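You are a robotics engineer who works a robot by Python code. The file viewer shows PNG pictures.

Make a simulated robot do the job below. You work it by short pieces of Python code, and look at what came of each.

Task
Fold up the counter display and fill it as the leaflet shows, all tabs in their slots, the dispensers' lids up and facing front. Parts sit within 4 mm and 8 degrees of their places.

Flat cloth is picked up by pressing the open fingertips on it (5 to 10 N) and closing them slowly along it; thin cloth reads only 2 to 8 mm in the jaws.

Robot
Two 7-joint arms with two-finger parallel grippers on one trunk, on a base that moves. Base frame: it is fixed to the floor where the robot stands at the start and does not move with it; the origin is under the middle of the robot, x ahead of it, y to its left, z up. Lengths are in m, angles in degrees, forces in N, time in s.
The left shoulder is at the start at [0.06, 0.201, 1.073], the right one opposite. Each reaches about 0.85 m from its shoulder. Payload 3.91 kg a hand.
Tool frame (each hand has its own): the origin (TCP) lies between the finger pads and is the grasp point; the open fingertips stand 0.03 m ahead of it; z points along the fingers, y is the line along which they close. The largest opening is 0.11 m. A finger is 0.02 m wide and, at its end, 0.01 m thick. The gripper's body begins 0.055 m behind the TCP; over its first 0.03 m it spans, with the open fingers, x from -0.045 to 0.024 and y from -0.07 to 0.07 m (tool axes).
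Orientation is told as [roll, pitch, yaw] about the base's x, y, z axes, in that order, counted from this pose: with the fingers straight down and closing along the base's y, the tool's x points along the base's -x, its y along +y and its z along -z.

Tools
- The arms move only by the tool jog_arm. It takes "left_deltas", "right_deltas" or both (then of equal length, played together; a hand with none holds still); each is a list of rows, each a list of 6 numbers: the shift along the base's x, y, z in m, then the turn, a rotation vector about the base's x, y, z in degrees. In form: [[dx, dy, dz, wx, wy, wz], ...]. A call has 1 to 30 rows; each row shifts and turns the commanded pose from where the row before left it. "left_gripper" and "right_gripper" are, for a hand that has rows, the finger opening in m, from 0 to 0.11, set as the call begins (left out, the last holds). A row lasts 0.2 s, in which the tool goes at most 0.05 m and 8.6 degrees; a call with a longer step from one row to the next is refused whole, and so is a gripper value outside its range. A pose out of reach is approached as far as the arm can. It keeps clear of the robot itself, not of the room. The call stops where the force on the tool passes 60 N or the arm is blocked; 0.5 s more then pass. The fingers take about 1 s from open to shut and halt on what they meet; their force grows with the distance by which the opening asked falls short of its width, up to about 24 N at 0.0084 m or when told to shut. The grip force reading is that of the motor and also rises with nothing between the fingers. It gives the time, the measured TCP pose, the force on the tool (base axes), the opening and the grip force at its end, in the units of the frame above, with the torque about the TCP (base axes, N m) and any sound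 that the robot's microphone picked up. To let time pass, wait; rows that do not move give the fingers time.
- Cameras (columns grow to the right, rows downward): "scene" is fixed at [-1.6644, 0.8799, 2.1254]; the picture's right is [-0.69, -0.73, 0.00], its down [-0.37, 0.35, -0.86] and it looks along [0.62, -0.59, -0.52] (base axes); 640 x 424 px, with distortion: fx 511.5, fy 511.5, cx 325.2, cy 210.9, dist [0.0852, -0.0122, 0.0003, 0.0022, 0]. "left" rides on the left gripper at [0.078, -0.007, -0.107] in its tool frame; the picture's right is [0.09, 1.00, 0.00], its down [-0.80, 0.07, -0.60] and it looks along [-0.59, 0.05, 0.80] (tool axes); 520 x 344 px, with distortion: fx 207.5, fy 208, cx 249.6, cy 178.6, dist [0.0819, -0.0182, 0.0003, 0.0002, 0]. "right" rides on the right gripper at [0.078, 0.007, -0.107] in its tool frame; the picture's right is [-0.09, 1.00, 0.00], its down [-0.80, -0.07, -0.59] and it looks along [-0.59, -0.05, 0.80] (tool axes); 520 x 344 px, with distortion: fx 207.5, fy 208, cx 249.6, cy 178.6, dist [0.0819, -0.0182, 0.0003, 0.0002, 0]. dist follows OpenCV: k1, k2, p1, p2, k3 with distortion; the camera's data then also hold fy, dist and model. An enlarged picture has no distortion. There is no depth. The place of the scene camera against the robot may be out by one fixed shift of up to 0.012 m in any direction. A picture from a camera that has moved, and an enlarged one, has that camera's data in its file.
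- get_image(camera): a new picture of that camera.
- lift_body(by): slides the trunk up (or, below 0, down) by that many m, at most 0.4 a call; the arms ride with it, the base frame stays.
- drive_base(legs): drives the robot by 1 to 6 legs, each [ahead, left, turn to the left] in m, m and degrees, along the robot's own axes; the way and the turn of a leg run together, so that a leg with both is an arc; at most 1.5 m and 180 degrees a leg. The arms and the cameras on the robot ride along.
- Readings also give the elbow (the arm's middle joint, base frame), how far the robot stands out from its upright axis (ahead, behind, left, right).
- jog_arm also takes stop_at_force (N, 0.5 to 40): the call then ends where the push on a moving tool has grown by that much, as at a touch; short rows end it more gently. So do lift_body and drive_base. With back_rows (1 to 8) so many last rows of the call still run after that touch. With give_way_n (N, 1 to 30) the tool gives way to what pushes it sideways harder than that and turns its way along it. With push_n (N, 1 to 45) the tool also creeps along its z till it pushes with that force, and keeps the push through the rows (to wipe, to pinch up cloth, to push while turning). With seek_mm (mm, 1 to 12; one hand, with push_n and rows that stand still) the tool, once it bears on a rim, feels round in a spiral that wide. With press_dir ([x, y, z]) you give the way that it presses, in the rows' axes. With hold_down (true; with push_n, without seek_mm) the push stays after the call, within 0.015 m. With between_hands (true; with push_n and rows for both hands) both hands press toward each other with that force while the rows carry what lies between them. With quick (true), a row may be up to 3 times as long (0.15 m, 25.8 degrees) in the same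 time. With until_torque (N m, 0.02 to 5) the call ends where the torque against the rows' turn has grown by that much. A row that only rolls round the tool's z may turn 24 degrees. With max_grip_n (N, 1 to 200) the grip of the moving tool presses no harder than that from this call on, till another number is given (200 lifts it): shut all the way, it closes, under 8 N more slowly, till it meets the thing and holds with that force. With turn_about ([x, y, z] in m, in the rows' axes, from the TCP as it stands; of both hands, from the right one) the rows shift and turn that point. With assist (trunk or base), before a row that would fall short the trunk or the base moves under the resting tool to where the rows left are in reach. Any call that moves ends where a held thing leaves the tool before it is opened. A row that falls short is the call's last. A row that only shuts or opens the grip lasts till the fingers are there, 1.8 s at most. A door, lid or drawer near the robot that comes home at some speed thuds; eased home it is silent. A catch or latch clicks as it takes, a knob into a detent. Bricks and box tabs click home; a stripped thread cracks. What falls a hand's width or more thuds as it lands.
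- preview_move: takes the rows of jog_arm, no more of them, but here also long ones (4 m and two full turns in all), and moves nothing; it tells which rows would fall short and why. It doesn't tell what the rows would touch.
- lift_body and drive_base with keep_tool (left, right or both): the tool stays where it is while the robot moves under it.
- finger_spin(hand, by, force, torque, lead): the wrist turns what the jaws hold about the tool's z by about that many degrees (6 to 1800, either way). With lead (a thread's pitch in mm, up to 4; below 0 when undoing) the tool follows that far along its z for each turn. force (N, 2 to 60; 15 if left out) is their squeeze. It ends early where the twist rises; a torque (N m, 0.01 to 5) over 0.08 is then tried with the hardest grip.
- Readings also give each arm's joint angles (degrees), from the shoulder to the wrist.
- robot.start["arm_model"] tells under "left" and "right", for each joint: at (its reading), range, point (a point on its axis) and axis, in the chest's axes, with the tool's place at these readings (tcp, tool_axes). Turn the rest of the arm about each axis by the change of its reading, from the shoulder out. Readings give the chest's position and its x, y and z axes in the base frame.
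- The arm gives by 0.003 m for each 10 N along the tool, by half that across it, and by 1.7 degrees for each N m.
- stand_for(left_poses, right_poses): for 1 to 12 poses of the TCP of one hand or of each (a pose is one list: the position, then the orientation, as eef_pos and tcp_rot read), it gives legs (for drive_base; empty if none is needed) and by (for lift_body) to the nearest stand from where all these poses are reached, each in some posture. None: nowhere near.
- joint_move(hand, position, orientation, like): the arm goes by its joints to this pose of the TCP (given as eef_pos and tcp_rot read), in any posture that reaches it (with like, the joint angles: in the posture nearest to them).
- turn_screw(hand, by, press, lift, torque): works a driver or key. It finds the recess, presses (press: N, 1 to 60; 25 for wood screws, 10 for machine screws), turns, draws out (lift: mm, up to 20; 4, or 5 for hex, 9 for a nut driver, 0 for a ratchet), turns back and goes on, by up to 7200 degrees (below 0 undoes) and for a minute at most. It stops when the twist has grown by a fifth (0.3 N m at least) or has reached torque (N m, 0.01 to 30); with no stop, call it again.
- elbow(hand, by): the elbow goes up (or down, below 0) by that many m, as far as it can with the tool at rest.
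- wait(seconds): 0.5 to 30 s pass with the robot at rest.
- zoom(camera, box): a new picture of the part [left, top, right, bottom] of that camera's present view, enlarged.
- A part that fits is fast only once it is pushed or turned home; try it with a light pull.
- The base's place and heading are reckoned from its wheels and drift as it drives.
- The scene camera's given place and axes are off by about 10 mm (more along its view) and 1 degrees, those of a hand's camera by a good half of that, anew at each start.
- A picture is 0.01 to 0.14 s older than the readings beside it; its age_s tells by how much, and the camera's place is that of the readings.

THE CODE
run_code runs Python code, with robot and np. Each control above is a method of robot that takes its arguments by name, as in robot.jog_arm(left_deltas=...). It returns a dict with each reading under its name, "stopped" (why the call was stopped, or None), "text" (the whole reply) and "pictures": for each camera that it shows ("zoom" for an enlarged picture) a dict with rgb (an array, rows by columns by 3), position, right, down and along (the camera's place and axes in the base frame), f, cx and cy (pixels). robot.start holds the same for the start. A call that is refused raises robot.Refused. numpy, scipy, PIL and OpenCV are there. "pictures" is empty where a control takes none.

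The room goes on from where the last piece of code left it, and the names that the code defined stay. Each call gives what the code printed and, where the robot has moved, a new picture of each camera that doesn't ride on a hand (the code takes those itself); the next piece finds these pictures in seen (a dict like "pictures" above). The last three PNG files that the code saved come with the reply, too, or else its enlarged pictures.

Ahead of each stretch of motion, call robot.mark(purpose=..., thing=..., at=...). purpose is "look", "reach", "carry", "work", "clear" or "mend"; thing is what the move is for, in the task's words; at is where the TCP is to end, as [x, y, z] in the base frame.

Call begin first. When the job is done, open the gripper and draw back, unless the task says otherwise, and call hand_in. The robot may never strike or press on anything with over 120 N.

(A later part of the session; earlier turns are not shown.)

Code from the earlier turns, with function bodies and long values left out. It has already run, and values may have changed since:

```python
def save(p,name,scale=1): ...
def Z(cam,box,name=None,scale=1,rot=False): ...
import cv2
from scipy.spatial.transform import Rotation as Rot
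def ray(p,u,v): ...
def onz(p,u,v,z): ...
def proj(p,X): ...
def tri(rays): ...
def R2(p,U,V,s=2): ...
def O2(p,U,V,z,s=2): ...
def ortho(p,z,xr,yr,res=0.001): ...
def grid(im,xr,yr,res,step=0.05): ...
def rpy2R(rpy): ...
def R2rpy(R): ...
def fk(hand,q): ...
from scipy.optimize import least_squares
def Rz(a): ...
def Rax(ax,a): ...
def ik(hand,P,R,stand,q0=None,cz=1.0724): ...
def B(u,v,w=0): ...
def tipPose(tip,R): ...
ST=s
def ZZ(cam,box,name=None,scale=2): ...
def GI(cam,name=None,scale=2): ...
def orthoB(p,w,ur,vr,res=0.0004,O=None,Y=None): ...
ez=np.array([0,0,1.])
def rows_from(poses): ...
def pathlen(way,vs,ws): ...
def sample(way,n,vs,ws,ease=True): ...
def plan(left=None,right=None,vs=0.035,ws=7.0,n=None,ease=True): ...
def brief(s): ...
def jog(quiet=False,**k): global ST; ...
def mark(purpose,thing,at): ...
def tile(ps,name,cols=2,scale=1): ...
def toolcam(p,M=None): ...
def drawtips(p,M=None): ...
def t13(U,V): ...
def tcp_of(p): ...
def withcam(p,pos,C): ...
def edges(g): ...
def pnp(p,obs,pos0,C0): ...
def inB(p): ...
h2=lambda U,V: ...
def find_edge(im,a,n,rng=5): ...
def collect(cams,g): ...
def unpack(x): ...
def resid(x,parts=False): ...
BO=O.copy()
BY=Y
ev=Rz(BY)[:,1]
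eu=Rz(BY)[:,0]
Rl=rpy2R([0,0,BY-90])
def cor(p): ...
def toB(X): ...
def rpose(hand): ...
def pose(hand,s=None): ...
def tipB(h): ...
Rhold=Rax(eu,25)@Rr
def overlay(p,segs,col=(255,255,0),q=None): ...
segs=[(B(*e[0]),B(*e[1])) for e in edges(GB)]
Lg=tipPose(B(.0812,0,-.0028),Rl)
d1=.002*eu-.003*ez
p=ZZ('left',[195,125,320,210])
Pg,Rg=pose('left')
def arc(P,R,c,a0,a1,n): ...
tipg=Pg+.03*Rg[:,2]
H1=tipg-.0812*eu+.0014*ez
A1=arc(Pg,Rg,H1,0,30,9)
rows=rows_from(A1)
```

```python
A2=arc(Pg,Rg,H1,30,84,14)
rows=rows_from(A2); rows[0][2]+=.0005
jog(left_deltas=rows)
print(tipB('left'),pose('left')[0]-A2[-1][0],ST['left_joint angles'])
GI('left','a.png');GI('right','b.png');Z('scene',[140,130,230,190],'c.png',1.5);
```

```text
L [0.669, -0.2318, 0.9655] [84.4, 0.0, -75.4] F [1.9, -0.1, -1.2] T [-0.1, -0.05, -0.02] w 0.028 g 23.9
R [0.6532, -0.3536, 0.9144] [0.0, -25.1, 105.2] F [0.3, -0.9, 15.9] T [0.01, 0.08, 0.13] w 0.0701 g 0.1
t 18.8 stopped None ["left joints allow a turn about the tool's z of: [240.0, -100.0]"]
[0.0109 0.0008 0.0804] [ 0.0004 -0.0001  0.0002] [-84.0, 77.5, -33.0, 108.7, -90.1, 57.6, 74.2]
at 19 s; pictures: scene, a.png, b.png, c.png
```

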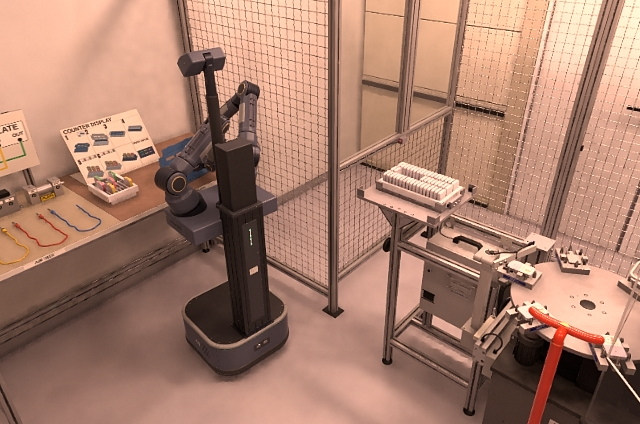

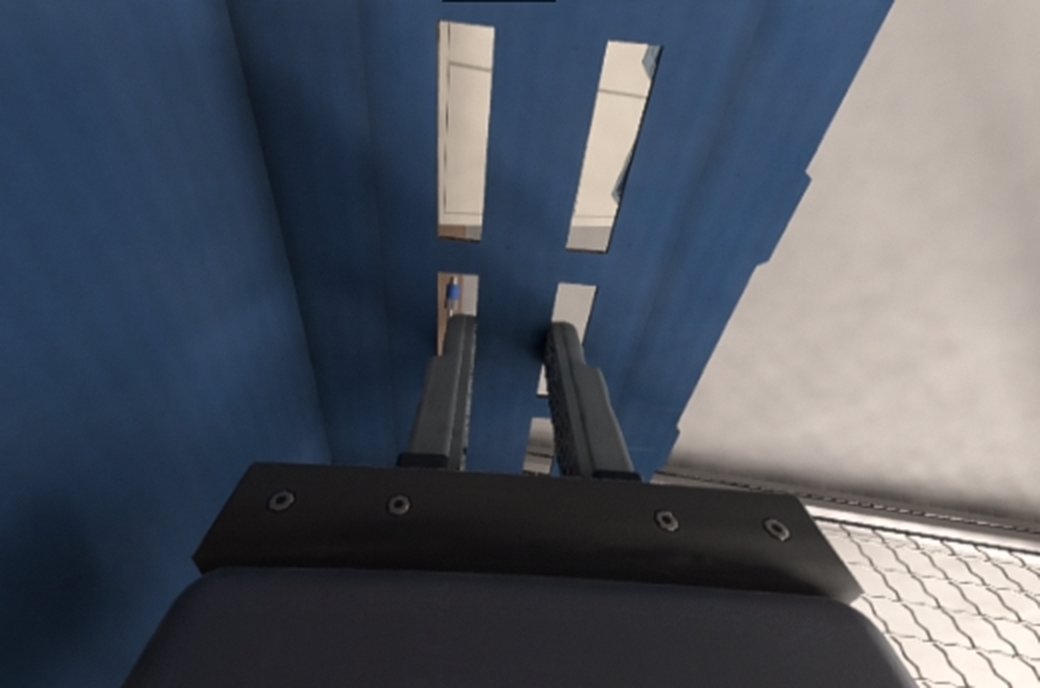

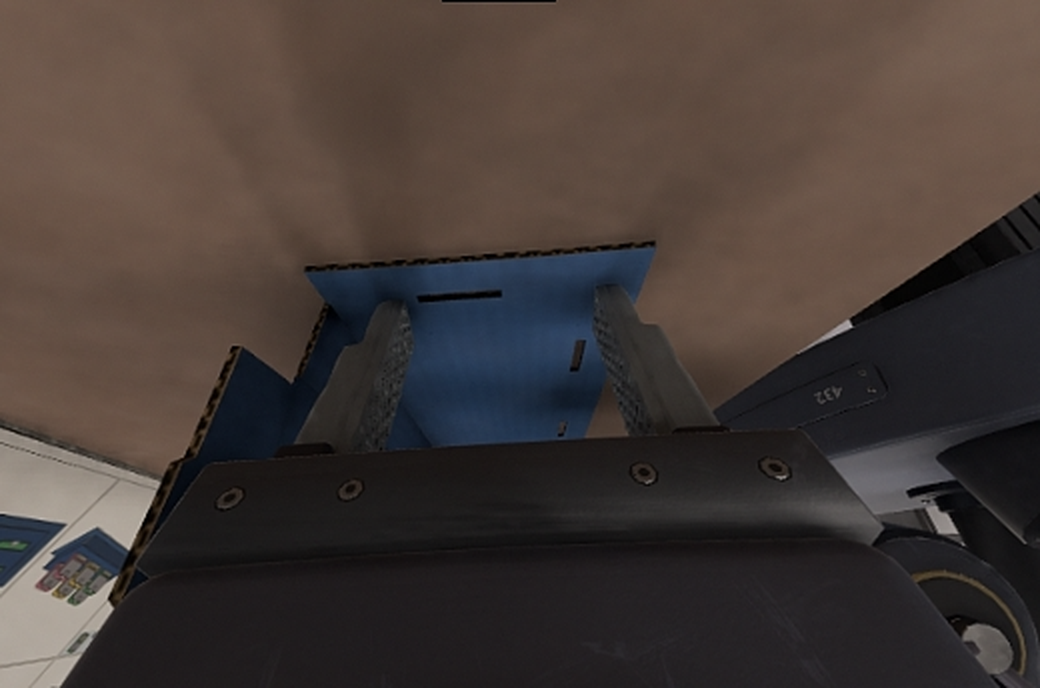

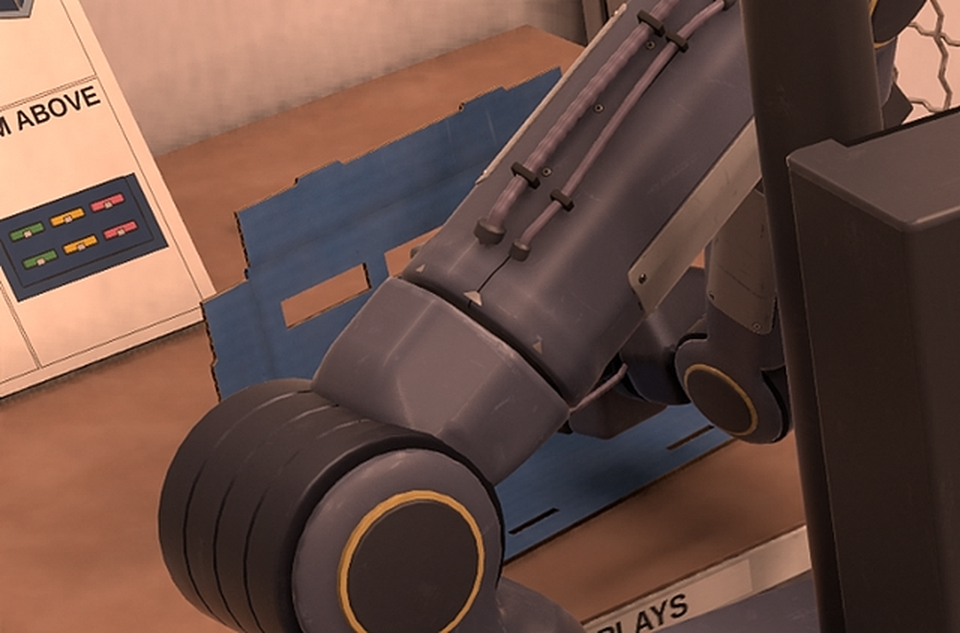

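```python
print(ST['left_elbow'],ST['right_elbow'])
mark('clear','counter display back wall',pose('left')[0])
jog(left_deltas=[[0]*6]*3,left_gripper=0.034)
pa=GI('left','a.png');pb_=GI('right','b.png');Z('scene',[140,130,230,190],'c.png',1.5);
```

```text
[0.315, -0.2487, 1.2564] [0.4624, -0.5294, 1.3089]
L [0.6679, -0.2331, 0.9647] [84.1, 0.4, -75.5] F [-0.2, 0.2, 0.4] T [-0.02, 0.0, 0.01] w 0.0342 g 0.0
R [0.6532, -0.3536, 0.9144] [-0.1, -25.1, 105.2] F [-0.4, -0.6, 15.0] T [0.04, 0.08, 0.16] w 0.0701 g 0.2
t 20.2 stopped None ["left joints allow a turn about the tool's z of: [240.0, -100.0]"]
at 20 s; pictures: scene, a.png, b.png, c.png
```

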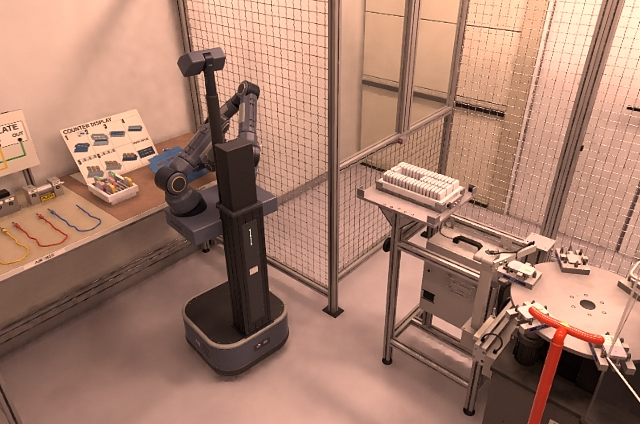

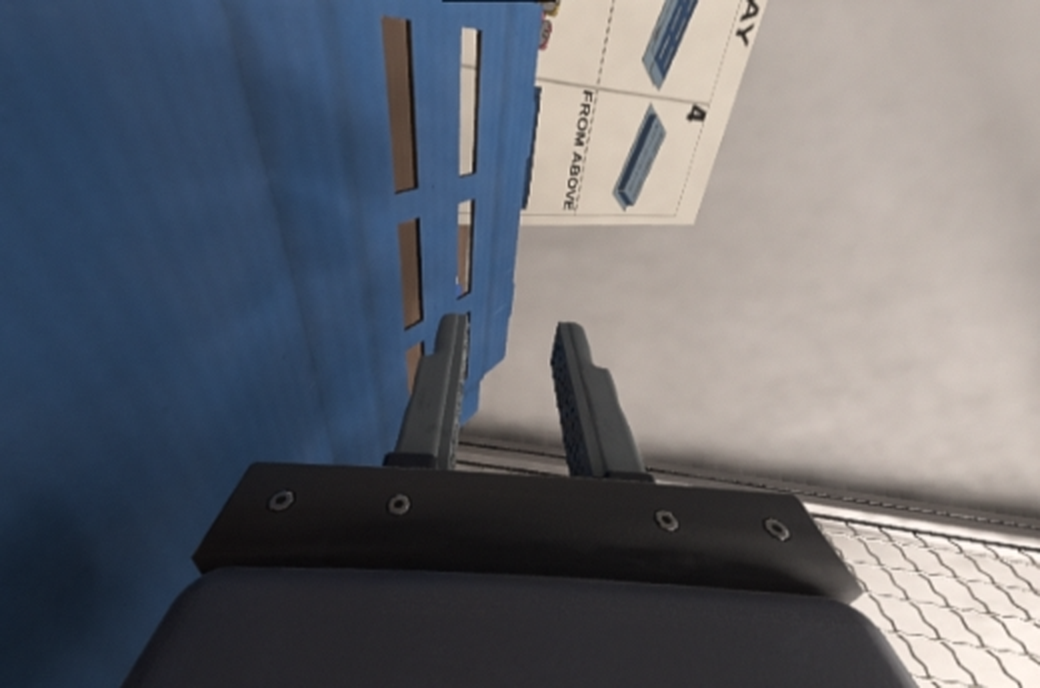

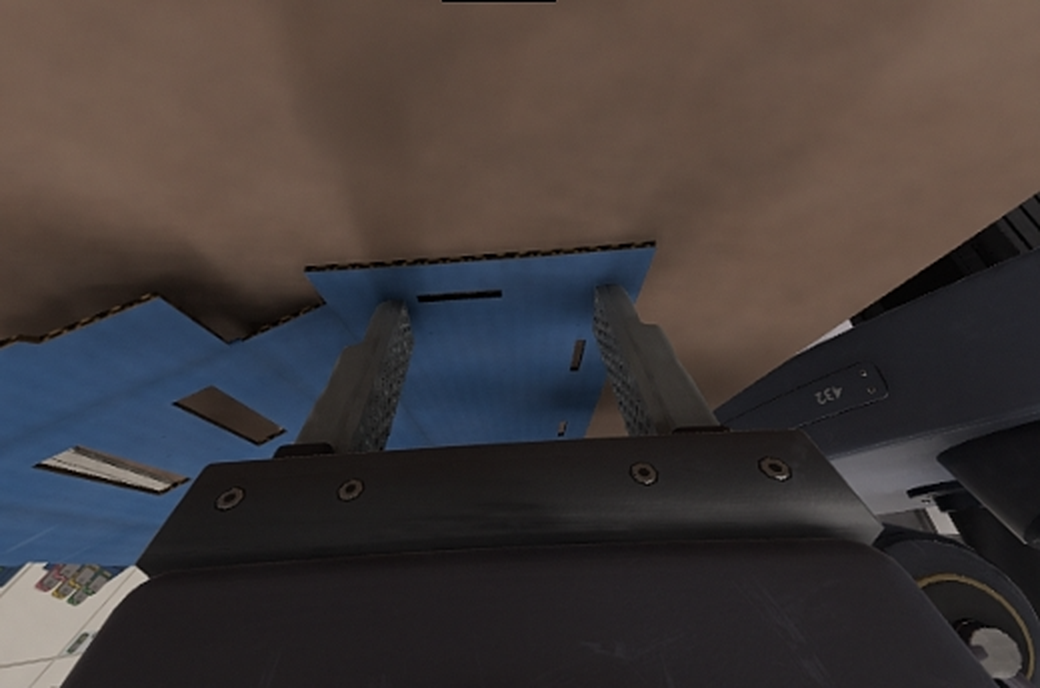

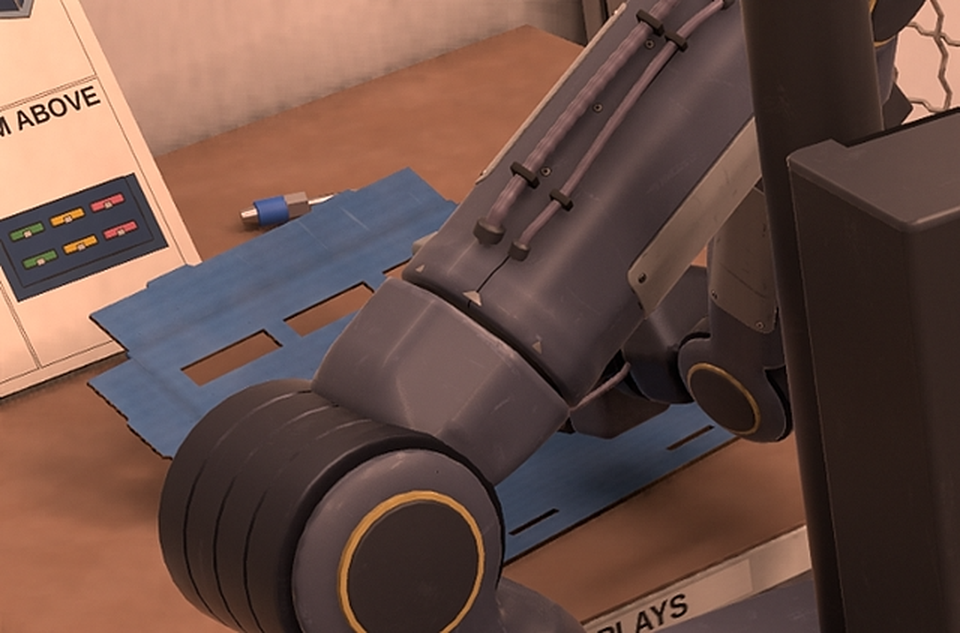

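```python
TH=.0028; HW=.0312; DT=.100; WT=.110
def frames(a):
    # a: dict(u,v,yaw,t1,t2,tf,tl,tr[,w,pitch,roll]); flat-blank coords (u,v,w; w=0 inner face) -> base frame
    def hinge(F,pt,ax,ang):
        R,t=F; Rh=Rax(ax,ang); pt=np.array(pt); return R@Rh, R@(pt-Rh@pt)+t
    F0=(Rz(BY+a['yaw'])@Rax([0,1,0],-a.get('pitch',0))@Rax([1,0,0],a.get('roll',0)),B(a['u'],a['v'],a.get('w',0)))
    F1=hinge(F0,(0,0,-TH/2),(0,-1,0),a['t1']); F2=hinge(F1,(HW,0,-TH/2),(0,-1,0),a['t2'])
    return dict(base=F0,wall=F1,top=F2,front=hinge(F2,(HW+DT,0,-TH/2),(0,-1,0),a['tf']),left=hinge(F2,(0,WT,-TH/2),(1,0,0),a['tl']),right=hinge(F2,(0,-WT,-TH/2),(-1,0,0),a['tr']))
def rect(u0,u1,v0,v1): return [(u0,v0),(u1,v0),(u1,v1),(u0,v1),(u0,v0)]
side=[(.0355,.111),(.0365,.1402),(.066,.1402),(.068,.143),(.0945,.143),(.0965,.1402),(.1268,.1402),(.1275,.111)]
POLY=dict(base=[[(0,.11),(0,.128),(-.118,.128),(-.118,-.128),(0,-.128),(0,-.11)]]+[rect(-.066,-.034,s_*.1075,s_*.1123) for s_ in(1,-1)]+[rect(-.1023,-.0975,s_*.039,s_*.071) for s_ in(1,-1)],
 wall=[[(0,s_*.11),(HW,s_*.11)] for s_ in(1,-1)],
 top=[rect(u0,u0+.0148,k*.068-.028,k*.068+.028) for k in(-1,0,1) for u0 in(.0518,.0958)],
 front=[[(.132,.1085),(.1617,.108),(.1617,.07),(.1645,.068),(.1645,.042),(.1617,.04),(.1617,-.04),(.1645,-.042),(.1645,-.068),(.1617,-.07),(.1617,-.108),(.132,-.1085)]],
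 left=[side],right=[[(u,-v) for u,v in side]])
def PT(F,name,u,v,w=0): return F[name][0]@np.array([u,v,w])+F[name][1]
def msegs(a,ws=(0,),names=None):
    F=frames(a); return [(PT(F,n,*p0,w),PT(F,n,*p1,w)) for n in (names or POLY) for pl_ in POLY[n] for p0,p1 in zip(pl_[:-1],pl_[1:]) for w in ws]
def fitpts(a,free,ob):
    # ob: (camera picture corrected, panel, (u,v,w), pixel)
    def f(x):
        b=dict(a); b.update(zip(free,x)); F=frames(b)
        return np.concatenate([proj(q,PT(F,n,*X))[0]-uv for q,n,X,uv in ob])
    s_=least_squares(f,[a.get(k,0) for k in free],x_scale=[.001 if k in 'uvw' else 1 for k in free]); b=dict(a); b.update(zip(free,map(float,s_.x)))
    print({k:round(v,4) for k,v in b.items()},'rms',np.sqrt(np.mean(s_.fun**2)).round(2)); return b
AS=dict(u=.0007,v=0,yaw=0,t1=31,t2=-3,tf=0,tl=0,tr=0)
pr=ZZ('right',[0,120,180,260]); pl_=ZZ('left',[130,0,330,170])
tile([overlay(pr,msegs(AS)),overlay(pl_,msegs(AS)),pr,pl_],'a.png',2,1.3)
```

```text
at 20 s; pictures: a.png
```

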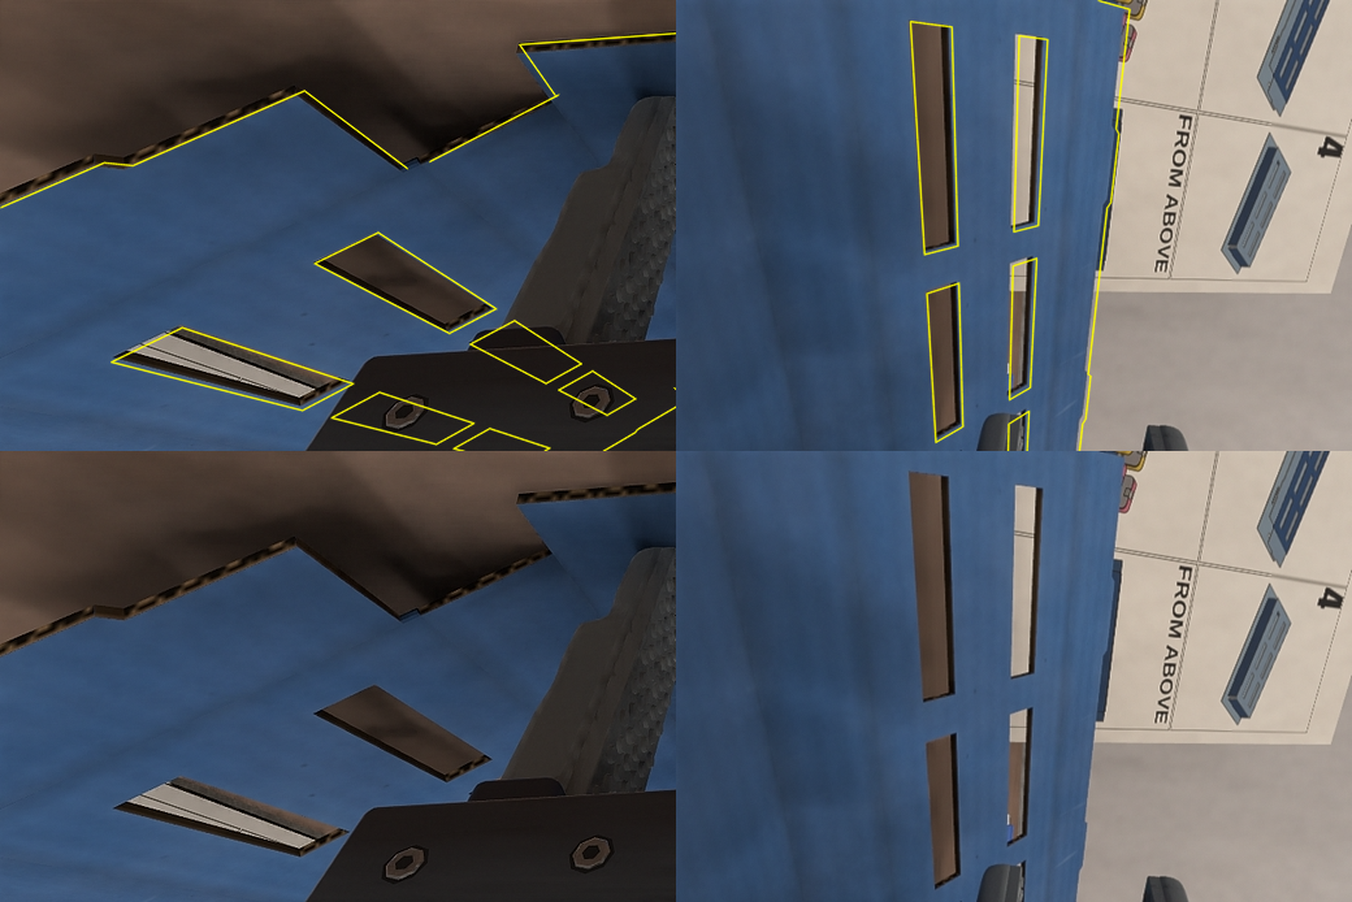

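```python
AS.update(t1=31,t2=-4.5)
def hboxes(w):
    bx=[]
    for s_ in(1,-1):
        bx+=[((-.01,.01),sorted([s_*w/2,s_*(w/2+.010)]),(.005,.03)),((-.01,.01),sorted([s_*w/2,s_*(w/2+.015)]),(-.055,.005))]
    hw=max(.058,w/2+.015)
    bx+=[((-.045,.024),(-hw,hw),(-.085,-.055)),((-.045,.04),(-.058,.058),(-.135,-.085)),((.04,.12),(-.04,.04),(-.15,-.09)),((-.048,.048),(-.048,.048),(-.25,-.135))]
    return np.array(bx,float)
def hpts(P,R,w,sel=slice(None)):
    out=[]
    for b in hboxes(w)[sel]:
        g_=np.stack(np.meshgrid(*[np.linspace(lo,hi,max(2,int((hi-lo)/.008)+1)) for lo,hi in b]),-1).reshape(-1,3); out.append(g_)
    return np.vstack(out)@R.T+P
def hdist(P,R,w,X,sel=slice(None)):
    L=(X-P)@R; return min(np.linalg.norm(np.maximum(np.maximum(b[:,0]-L,L-b[:,1]),0),axis=1).min() for b in hboxes(w)[sel])
EXT=dict(base=(-.118,0,-.128,.128),wall=(0,HW,-.11,.11),top=(HW,HW+DT,-.11,.11),front=(HW+DT,.1645,-.108,.108),left=(.036,.127,.11,.143),right=(.036,.127,-.143,-.11))
def mpts(a,names=('wall','top','front','left','right')):
    F=frames(a); out=[]
    for n in names:
        u0,u1,v0,v1=EXT[n]; U,V=np.meshgrid(np.linspace(u0,u1,int((u1-u0)/.004)+2),np.linspace(v0,v1,int((v1-v0)/.004)+2))
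        out.append(np.c_[U.ravel(),V.ravel(),np.full(U.size,-TH/2)]@F[n][0].T+F[n][1])
    return np.vstack(out)
def play(h,rows):
    P,R=pose(h); out=[]
    for r_ in rows.get(h+'_deltas',[[0]*6]*len(list(rows.values())[0])):
        P=P+r_[:3]; R=Rot.from_rotvec(np.radians(r_[3:])).as_matrix()@R; out.append((P,R))
    return out
def check(rows,wl,wr,a):
    X=mpts(a); o=[]
    for (Pl,Rl_),(Pr,Rr_) in zip(play('left',rows),play('right',rows)):
        o.append([hdist(Pl,Rl_,wl,hpts(Pr,Rr_,wr)),hdist(Pl,Rl_,wl,X),hdist(Pr,Rr_,wr,X),hpts(Pl,Rl_,wl)[:,2].min()-BO[2],hpts(Pr,Rr_,wr)[:,2].min()-BO[2]])
    for n,c in zip(('hands','L-card','R-card','L z','R z'),np.array(o).T): print(n,np.round(c*1e3).astype(int).tolist())
o_,d_=R2(cor(pa),693,224); c0=B(.22,-.0305,-.0028); nb=B(.2763,.3888)-B(.22,-.0305); print('leaflet top',toB(o_+d_*((c0-o_)@nb)/(d_@nb)))
RLh=Rz(-20)@Rax(ev,-50)@Rl
Lhold=tipPose(B(-.103,.015,.005)+.025*RLh[:,1],RLh)
Rway=[tipPose(B(*t),Rhold) for t in [(-.05,-.11,.04),(.05,-.09,.088),(.135,-.05,.108),(.174,-.03,.085),(.175,-.025,.030)]]
rows=plan(left=[Lhold],right=Rway,vs=.025)
check(rows,.034,.0,AS); check(rows,.034,.07,AS)
print(robot.preview_move(**rows)['text'])
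```

```text
leaflet top [ 0.3751 -0.0513  0.2672]
hands [54, 61, 65, 66, 75, 86, 97, 114, 135, 159, 183, 206, 214, 211, 207, 205]
L-card [44, 44, 45, 46, 46, 48, 51, 55, 60, 65, 70, 75, 77, 80, 82, 83]
R-card [54, 55, 57, 57, 54, 51, 47, 44, 40, 35, 30, 22, 19, 16, 13, 13]
L z [31, 30, 30, 30, 30, 30, 30, 27, 23, 20, 17, 13, 10, 7, 5, 3]
R z [12, 31, 46, 58, 68, 77, 84, 91, 97, 102, 104, 96, 81, 61, 39, 26]
hands [53, 59, 64, 66, 75, 79, 79, 88, 105, 127, 150, 174, 189, 193, 196, 198]
L-card [44, 44, 45, 46, 46, 48, 51, 55, 60, 65, 70, 75, 77, 80, 82, 83]
R-card [22, 33, 39, 40, 38, 35, 32, 28, 24, 28, 38, 29, 10, 0, 0, 0]
L z [31, 30, 30, 30, 30, 30, 30, 27, 23, 20, 17, 13, 10, 7, 5, 3]
R z [12, 31, 46, 58, 68, 77, 84, 91, 97, 102, 104, 96, 81, 61, 39, 26]
every row is in reach
at 20 s; pictures: scene
```

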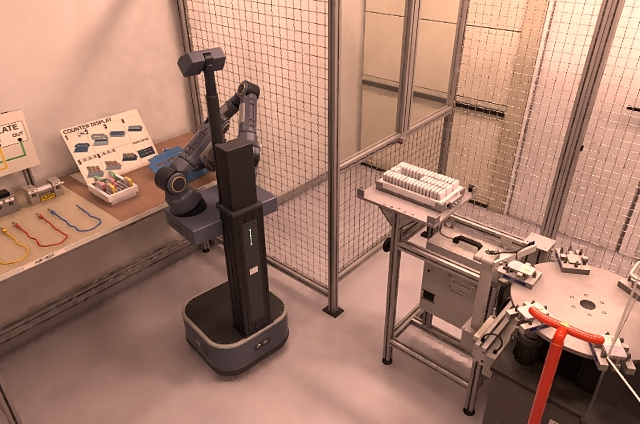

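```python
mark('reach','counter display top (behind its far edge)',Rway[-1][0])
jog(**rows,right_gripper=0.0)
print(tipB('left'),tipB('right'),ST['left_elbow'],ST['right_elbow'])
if ST['stopped'] is None:
    mark('work','counter display base (hold it down)',Lhold[0]-.004*ez)
    jog(left_deltas=[[0]*6]*5,push_n=12,press_dir=[0,0,-1],hold_down=True)
    print(tipB('left'),tipB('right'))
def look(a=None):
    pl_=GI('left');pr=GI('right')
    a=a or AS
    tile([overlay(pl_,msegs(a))],'a.png',1,2); tile([overlay(pr,msegs(a))],'b.png',1,2); Z('scene',[140,130,230,190],'c.png',1.5)
    return pl_,pr
look();
```

```text
L [0.5769, -0.2377, 0.9255] [50.1, -0.1, -95.4] F [-0.4, -0.2, 0.0] T [0.01, 0.01, 0.01] w 0.0342 g 0.0
R [0.8655, -0.2225, 0.9311] [-0.1, -24.9, 104.4] F [-0.2, -0.6, -1.1] T [-0.02, -0.03, 0.0] w 0.0 g 17.9
t 23.8 stopped None ["left joints allow a turn about the tool's z of: [40.0, -110.0]", "right joints allow a turn about the tool's z of: [280.0, -90.0]"]
[-0.0872  0.011   0.0245] [ 0.1739 -0.0263  0.0227] [0.32, -0.1595, 1.3454] [0.5968, -0.4039, 1.1883]
L [0.5769, -0.2374, 0.9217] [50.5, 0.0, -95.5] F [-1.1, 0.5, 12.2] T [0.06, -0.04, 0.01] w 0.0321 g 0.1
R [0.8657, -0.2224, 0.9315] [-0.1, -24.9, 104.4] F [0.2, 0.5, -0.4] T [0.01, -0.05, -0.02] w 0.0 g 18.3
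t 25.0 stopped None ["left joints allow a turn about the tool's z of: [40.0, -110.0]"]
[-0.087   0.0097  0.0212] [ 0.1742 -0.0264  0.0231]
at 25 s; pictures: scene, a.png, b.png, c.png
```

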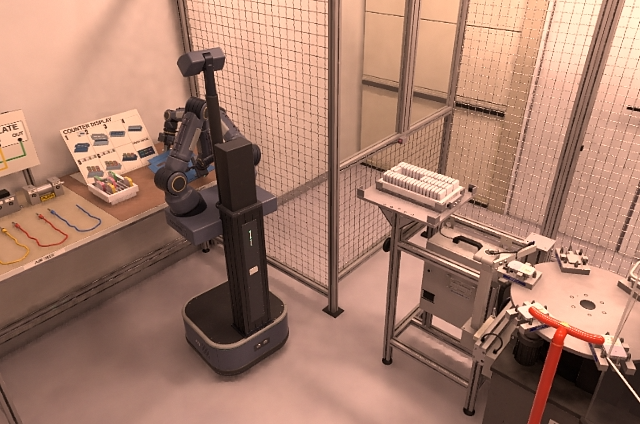

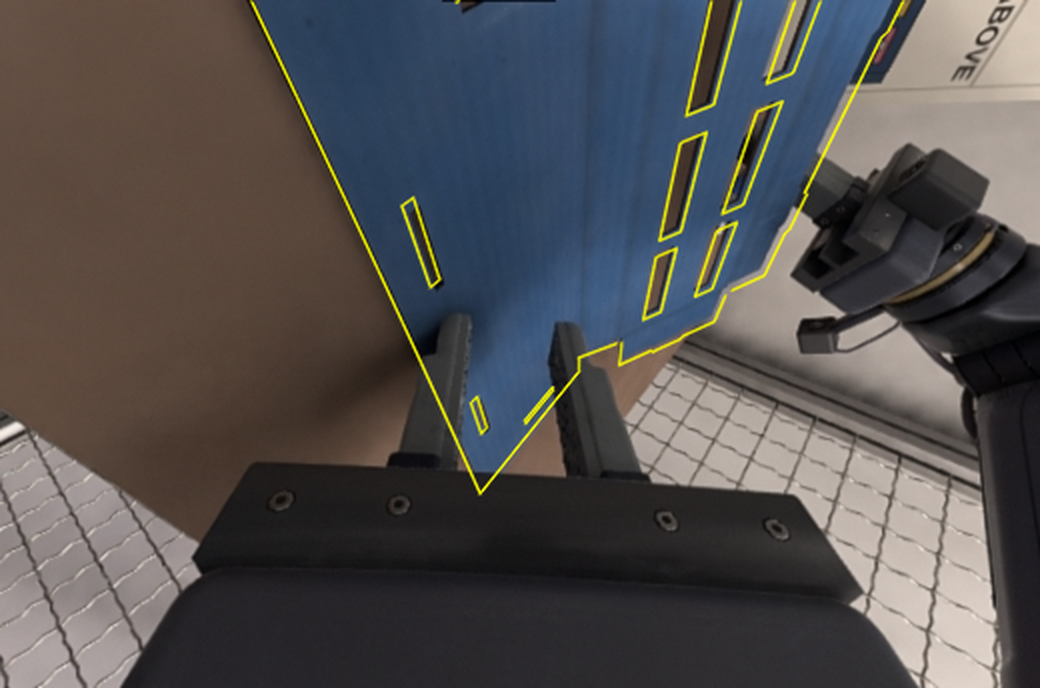

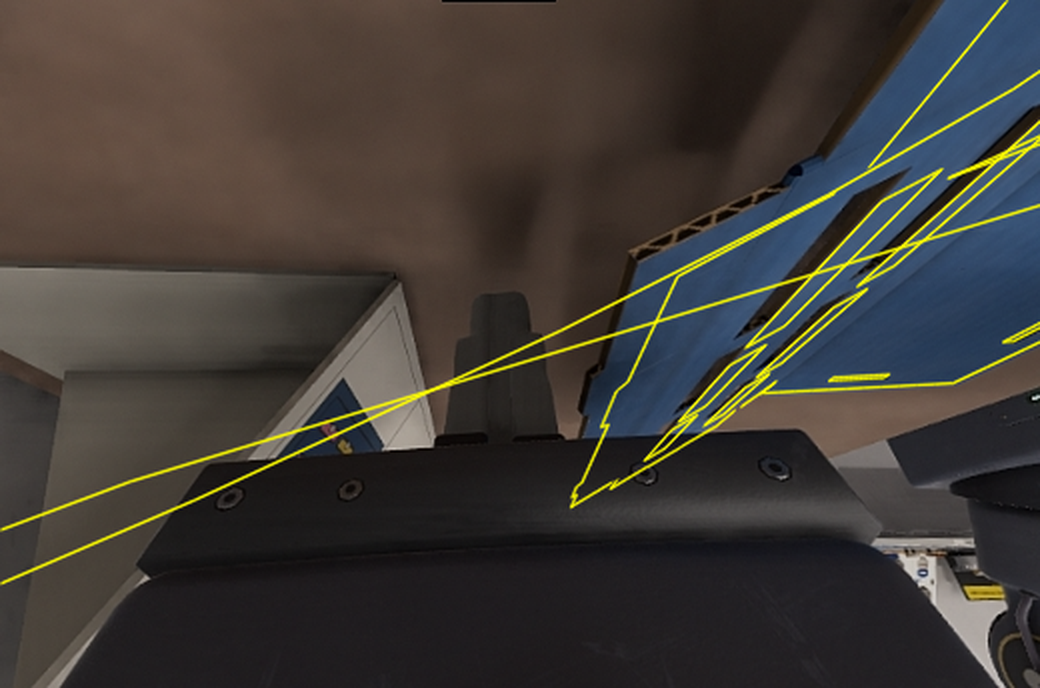

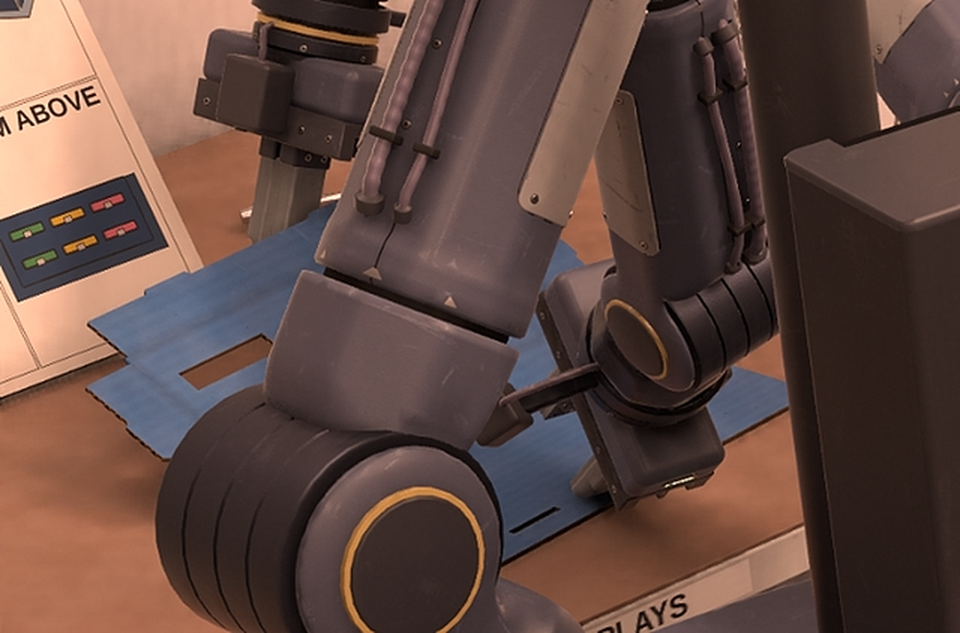

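```python
def overlay(p,segs,col=(255,255,0),q=None):
    im=np.ascontiguousarray(np.asarray(p['rgb'] if isinstance(p,dict) else p).astype(np.uint8)).copy(); q=q or cor(p)
    for a,b in segs:
        X=np.linspace(a,b,16); D=X-q['position']; X=X[D@q['along']/np.linalg.norm(D,axis=1)>.5]
        if len(X)<2: continue
        cv2.polylines(im,[(proj(q,X)*16).astype(np.int32)],False,col,1,cv2.LINE_AA,4)
    return im
cs=lambda a:np.array([np.cos(np.radians(a)),np.sin(np.radians(a))])
def pushtip(t1,phi,d=.085): return np.array([.001,-.0014])+HW*cs(t1)+d*cs(phi)+.0014*cs(phi-90)+[.008,.004]
T=[np.array([.001,-.0014])+.162*cs(a)+[.014,-.041] for a in (24.5,32,42,54,66,78,88)]+[pushtip(*a) for a in ((76,108),(82,122),(86,136))]
Rway=[tipPose(B(u,-.026,z),Rhold) for u,z in T]
rows=plan(right=Rway,vs=.0125)
check(rows,.034,0,dict(AS,t1=86,t2=50))
print(robot.preview_move(**rows)['text'])
mark('work','counter display back wall and top (fold over)',Rway[-1][0])
jog(**rows)
AS.update(t1=86,t2=50)
print(tipB('right')); pl_,pr=look()
```

```text
hands [196, 191, 192, 192, 191, 190, 188, 181, 173, 166, 158, 150, 143, 134, 126, 118, 108, 98, 87, 76, 65, 55, 50]
L-card [13, 13, 13, 13, 13, 13, 13, 13, 13, 13, 13, 13, 13, 13, 13, 13, 13, 13, 13, 13, 13, 13, 13]
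R-card [123, 118, 121, 123, 125, 125, 119, 114, 109, 104, 99, 95, 90, 83, 76, 69, 59, 49, 39, 27, 16, 6, 1]
L z [0, 0, 0, 0, 0, 0, 0, 0, 0, 0, 0, 0, 0, 0, 0, 0, 0, 0, 0, 0, 0, 0, 0]
R z [19, 23, 35, 46, 56, 65, 73, 81, 89, 95, 101, 105, 109, 112, 114, 115, 114, 112, 109, 105, 99, 93, 90]
every row is in reach
L [0.577, -0.2375, 0.9218] [50.5, 0.1, -95.5] F [-1.1, 1.6, 11.6] T [0.11, -0.02, 0.01] w 0.0324 g 0.0
R [0.6485, -0.2781, 1.0055] [-0.2, -24.9, 104.4] F [0.6, -1.8, -0.7] T [-0.02, -0.05, -0.01] w 0.0 g 18.2
t 30.0 stopped None ["right joints allow a turn about the tool's z of: [310.0, -130.0]"]
[-0.0497 -0.0254  0.0962]
at 30 s; pictures: scene, a.png, b.png, c.png
```

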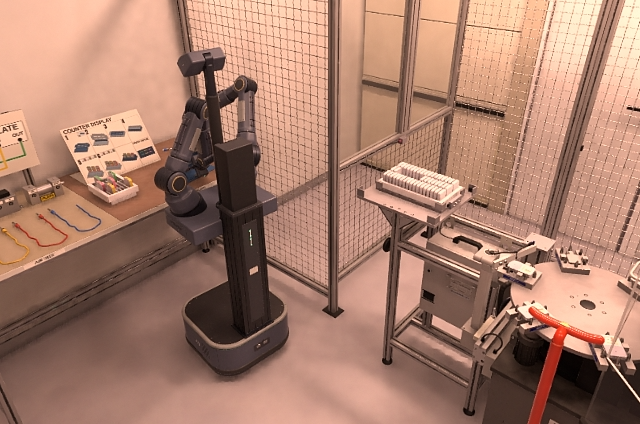

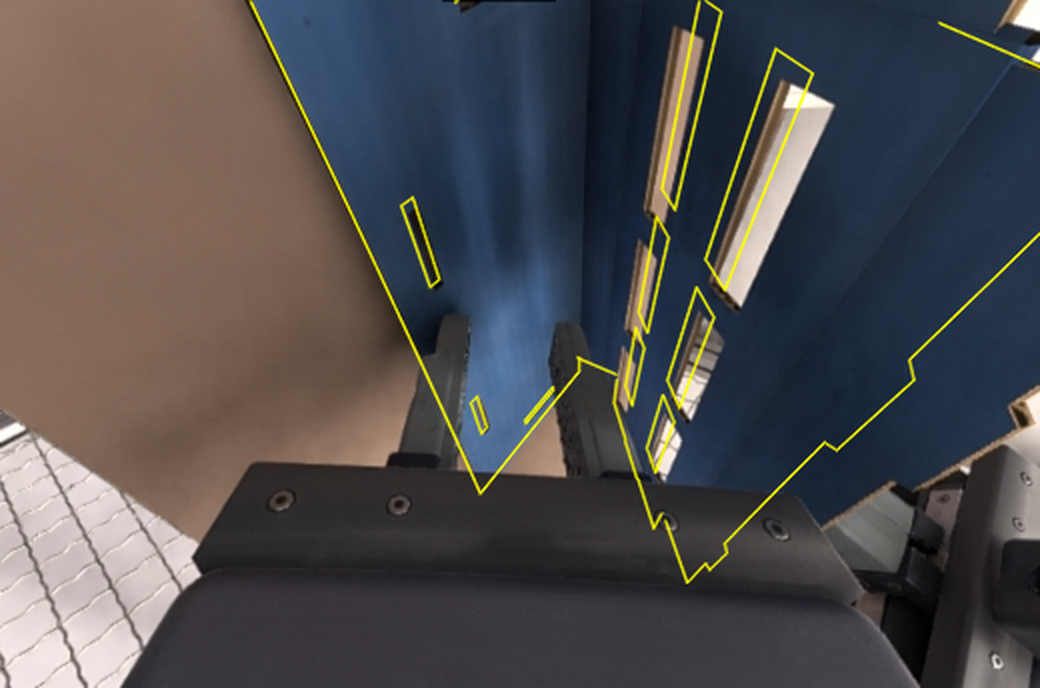

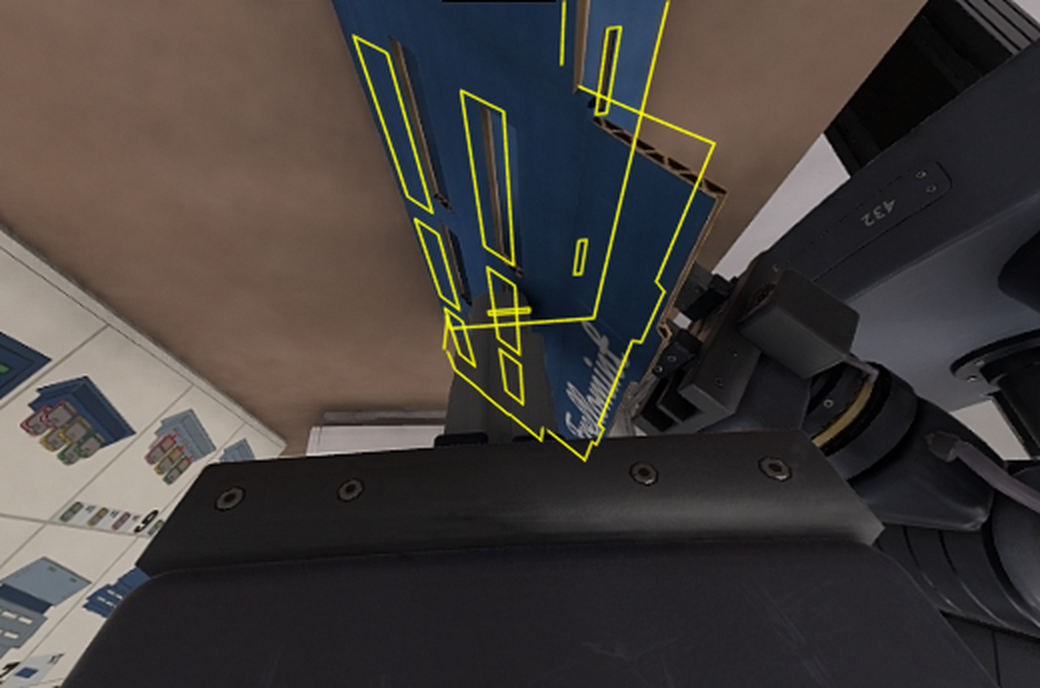

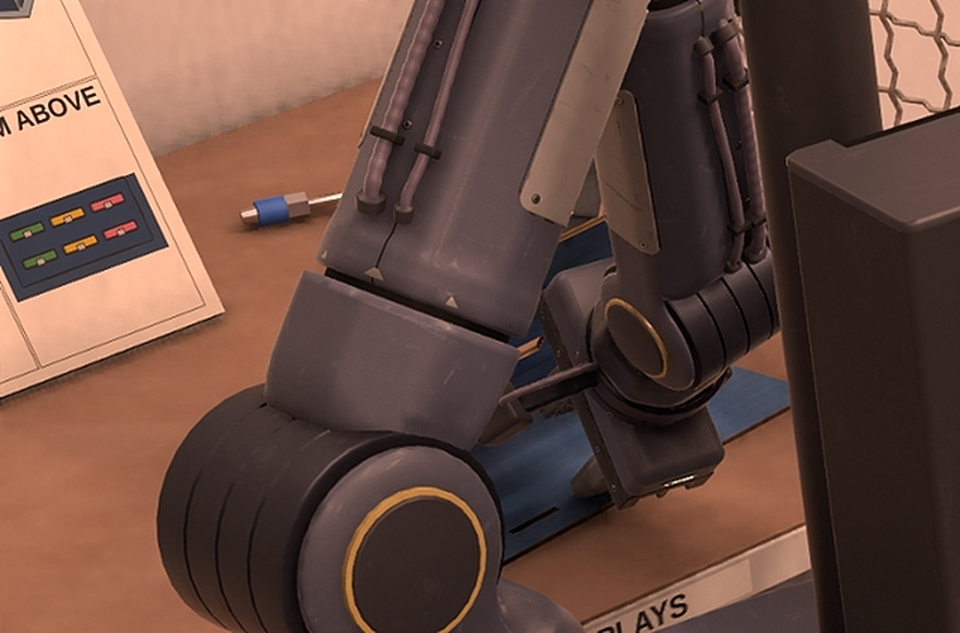

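```python
ql,qr=cor(pl_),cor(pr)
ob=[(ql,'top',(.0958,.096,0),h2(782,80)),(ql,'top',(.1106,.096,0),h2(834,105)),(ql,'top',(.0958,.04,0),h2(713,285)),(ql,'top',(.1106,.04,0),h2(738,310)),(ql,'top',(.0518,.096,0),h2(673,27)),(ql,'top',(.0666,.096,0),h2(703,38)),
(qr,'front',(.1617,-.108,0),h2(727,189)),(qr,'top',(.0666,-.096,-TH),h2(400,42))]
AS=fitpts(AS,['t1','t2','tf'],ob[:-1])
tile([overlay(pl_,msegs(AS))],'a.png',1,2); tile([overlay(pr,msegs(AS,(-TH,),['top','front','right','wall']))],'b.png',1,2)
F=frames(AS); P,R=pose('right')
for y in (0,.005,.01): print(F['top'][0].T@(P+R@[.01,y*np.sign(R[:,1]@-eu),.03]-F['top'][1]))
ZZ('right',[190,90,330,200],'c.png');
```

```text
{'u': 0.0007, 'v': 0, 'yaw': 0, 't1': 120.4465, 't2': 4.7601, 'tf': -0.501, 'tl': 0, 'tr': 0} rms 3.5
[ 0.1054 -0.0345 -0.0115]
[ 0.1083 -0.0345 -0.0074]
[ 0.1112 -0.0344 -0.0033]
at 30 s; pictures: a.png, b.png, c.png
```

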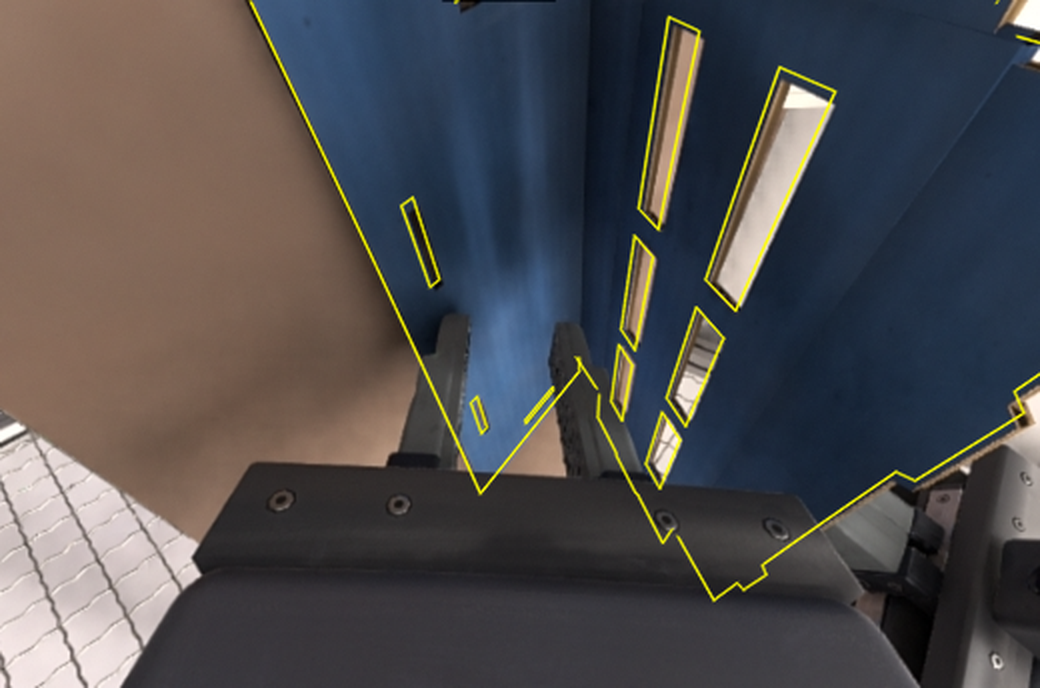

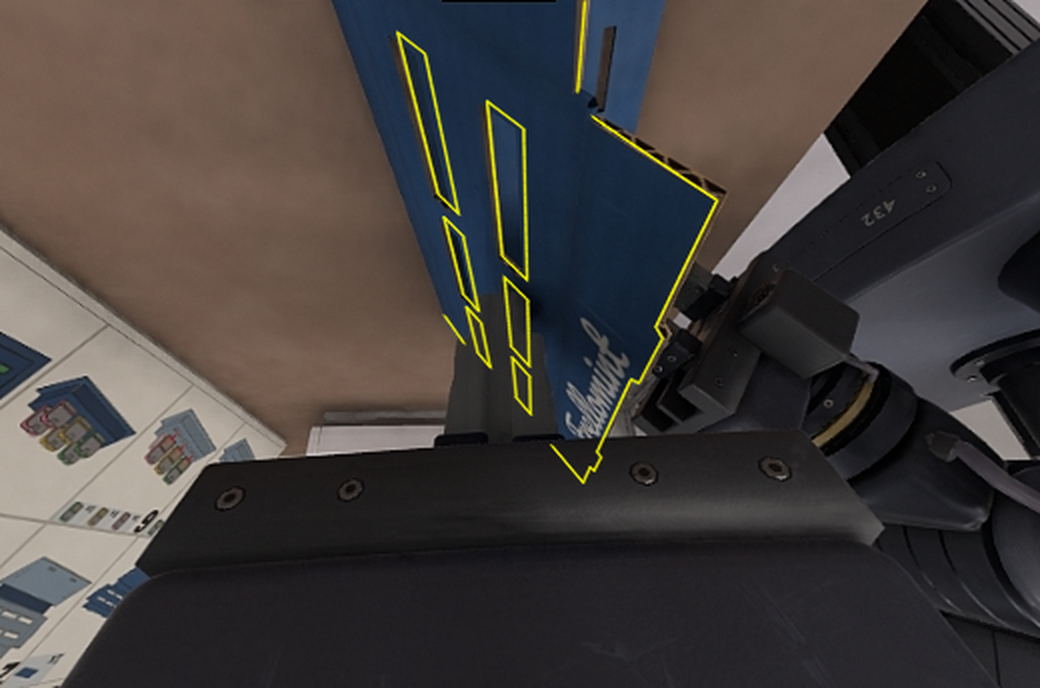

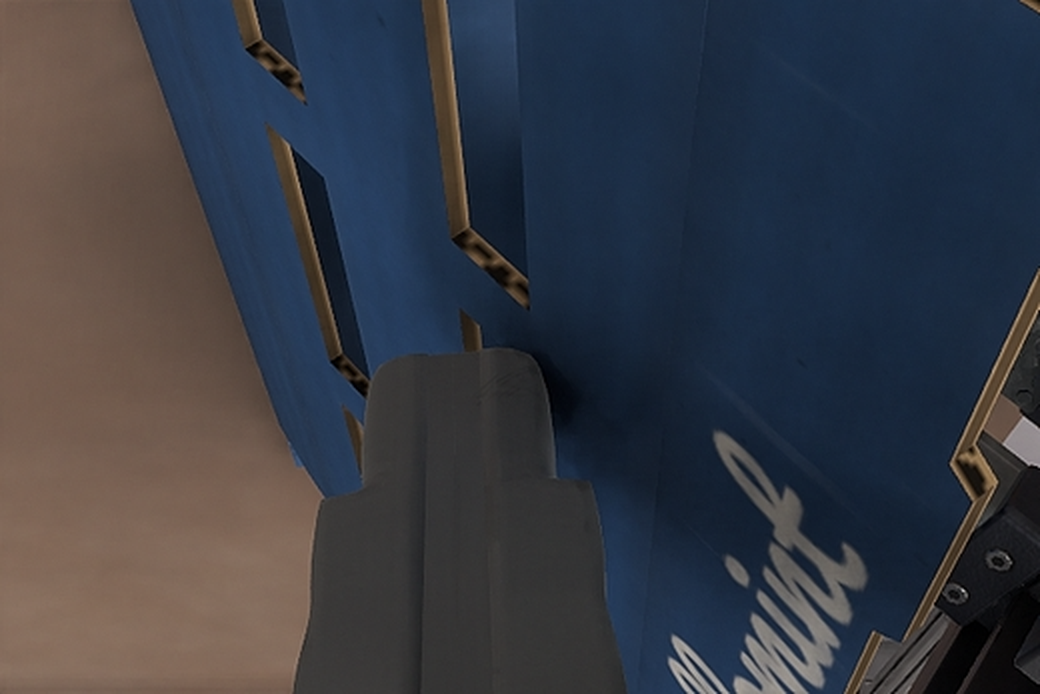

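```python
F=frames(AS); Ft=F['top']
Rrel=frames(dict(AS,t1=90,t2=90))['top'][0].T@Rhold
Rn=Ft[0]@Rrel
def cornerPose(u,v,w,R): return tipPose(PT(F,'top',u,v,w)-.01*R[:,0],R)
Rmid=Rax(ev,27)@Rhold
W1=[cornerPose(.094,-.0335,-TH-.005,Rmid),cornerPose(.0812,-.033,-TH,Rn)]
rows=plan(right=W1,ws=5)
check(rows,.034,0,AS)
W2=cornerPose(.0812,-.027,-TH,Rn); W3=(W2[0]+.014*Rn[:,2],Rn)
print(robot.preview_move(**plan(right=W1+[W2,W3],ws=5))['text'])
st=(0.224,-0.166,-0.4)
print(ik('right',*W1[-1],st,np.array(ST['right_joint angles'])),ST['right_joint angles'])
```

```text
hands [51, 51, 51, 51, 51, 51, 51, 51, 51, 50, 49, 48]
L-card [20, 20, 20, 20, 20, 20, 20, 20, 20, 20, 20, 20]
R-card [3, 2, 2, 3, 2, 3, 2, 3, 2, 2, 2, 2]
L z [0, 0, 0, 0, 0, 0, 0, 0, 0, 0, 0, 0]
R z [91, 88, 85, 82, 79, 76, 73, 70, 66, 63, 60, 59]
every row is in reach
(array([ -3.1956,  64.6053,   5.1152,  57.3582,   3.519 , 113.2365,
       -73.6753]), np.float64(0.0004910818133139511), array([ 0.5857, -0.4038,  1.2151])) [9.6, 27.6, 21.9, 102.8, -5.9, 56.7, -89.9]
at 30 s; pictures: scene
```

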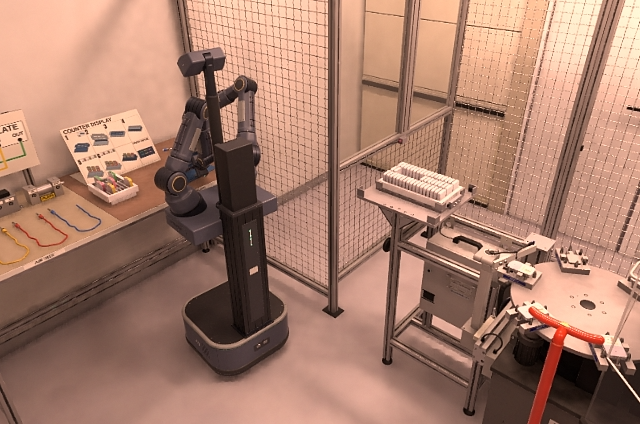

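```python
Rn=Rax(ev,-2)@Ft[0]@Rrel
W1=[cornerPose(.094,-.0335,-TH-.005,Rmid),cornerPose(.0812,-.033,-TH-.0005,Rn)]
mark('reach','counter display top (bridge between the windows)',W1[-1][0])
jog(**plan(right=W1,ws=5))
jog(right_deltas=[[0]*6],right_gripper=0.034)
pl_,pr=look()
p=ZZ('right',[160,60,360,220]); tile([overlay(p,msegs(AS,(-TH,),['top']))],'b.png',1,2)
P,R=pose('right'); print(Ft[0].T@(P+R@[.01,0,.03]-Ft[1]),ST['right_joint angles'])
```

```text
L [0.577, -0.2375, 0.9218] [50.5, 0.0, -95.5] F [-0.6, 0.4, 10.5] T [0.03, -0.05, 0.0] w 0.0324 g 0.1
R [0.6795, -0.267, 0.9675] [55.6, -14.9, 84.3] F [-0.4, -0.1, 1.3] T [-0.01, 0.05, -0.03] w 0.0 g 17.7
t 32.7 stopped None ["right joints allow a turn about the tool's z of: [260.0, -120.0]"]
L [0.577, -0.2375, 0.9218] [50.5, 0.0, -95.5] F [-1.3, 1.1, 11.5] T [0.08, -0.05, -0.02] w 0.0324 g 0.1
R [0.6797, -0.2669, 0.9678] [55.6, -14.9, 84.3] F [0.8, -0.1, 0.3] T [0.01, 0.0, 0.01] w 0.034 g 0.1
t 33.7 stopped None ["right joints allow a turn about the tool's z of: [260.0, -120.0]"]
[ 0.0805 -0.0326 -0.0036] [0.7, 64.0, 13.8, 58.8, -2.0, 111.4, -70.4]
at 34 s; pictures: scene, a.png, c.png, b.png
```

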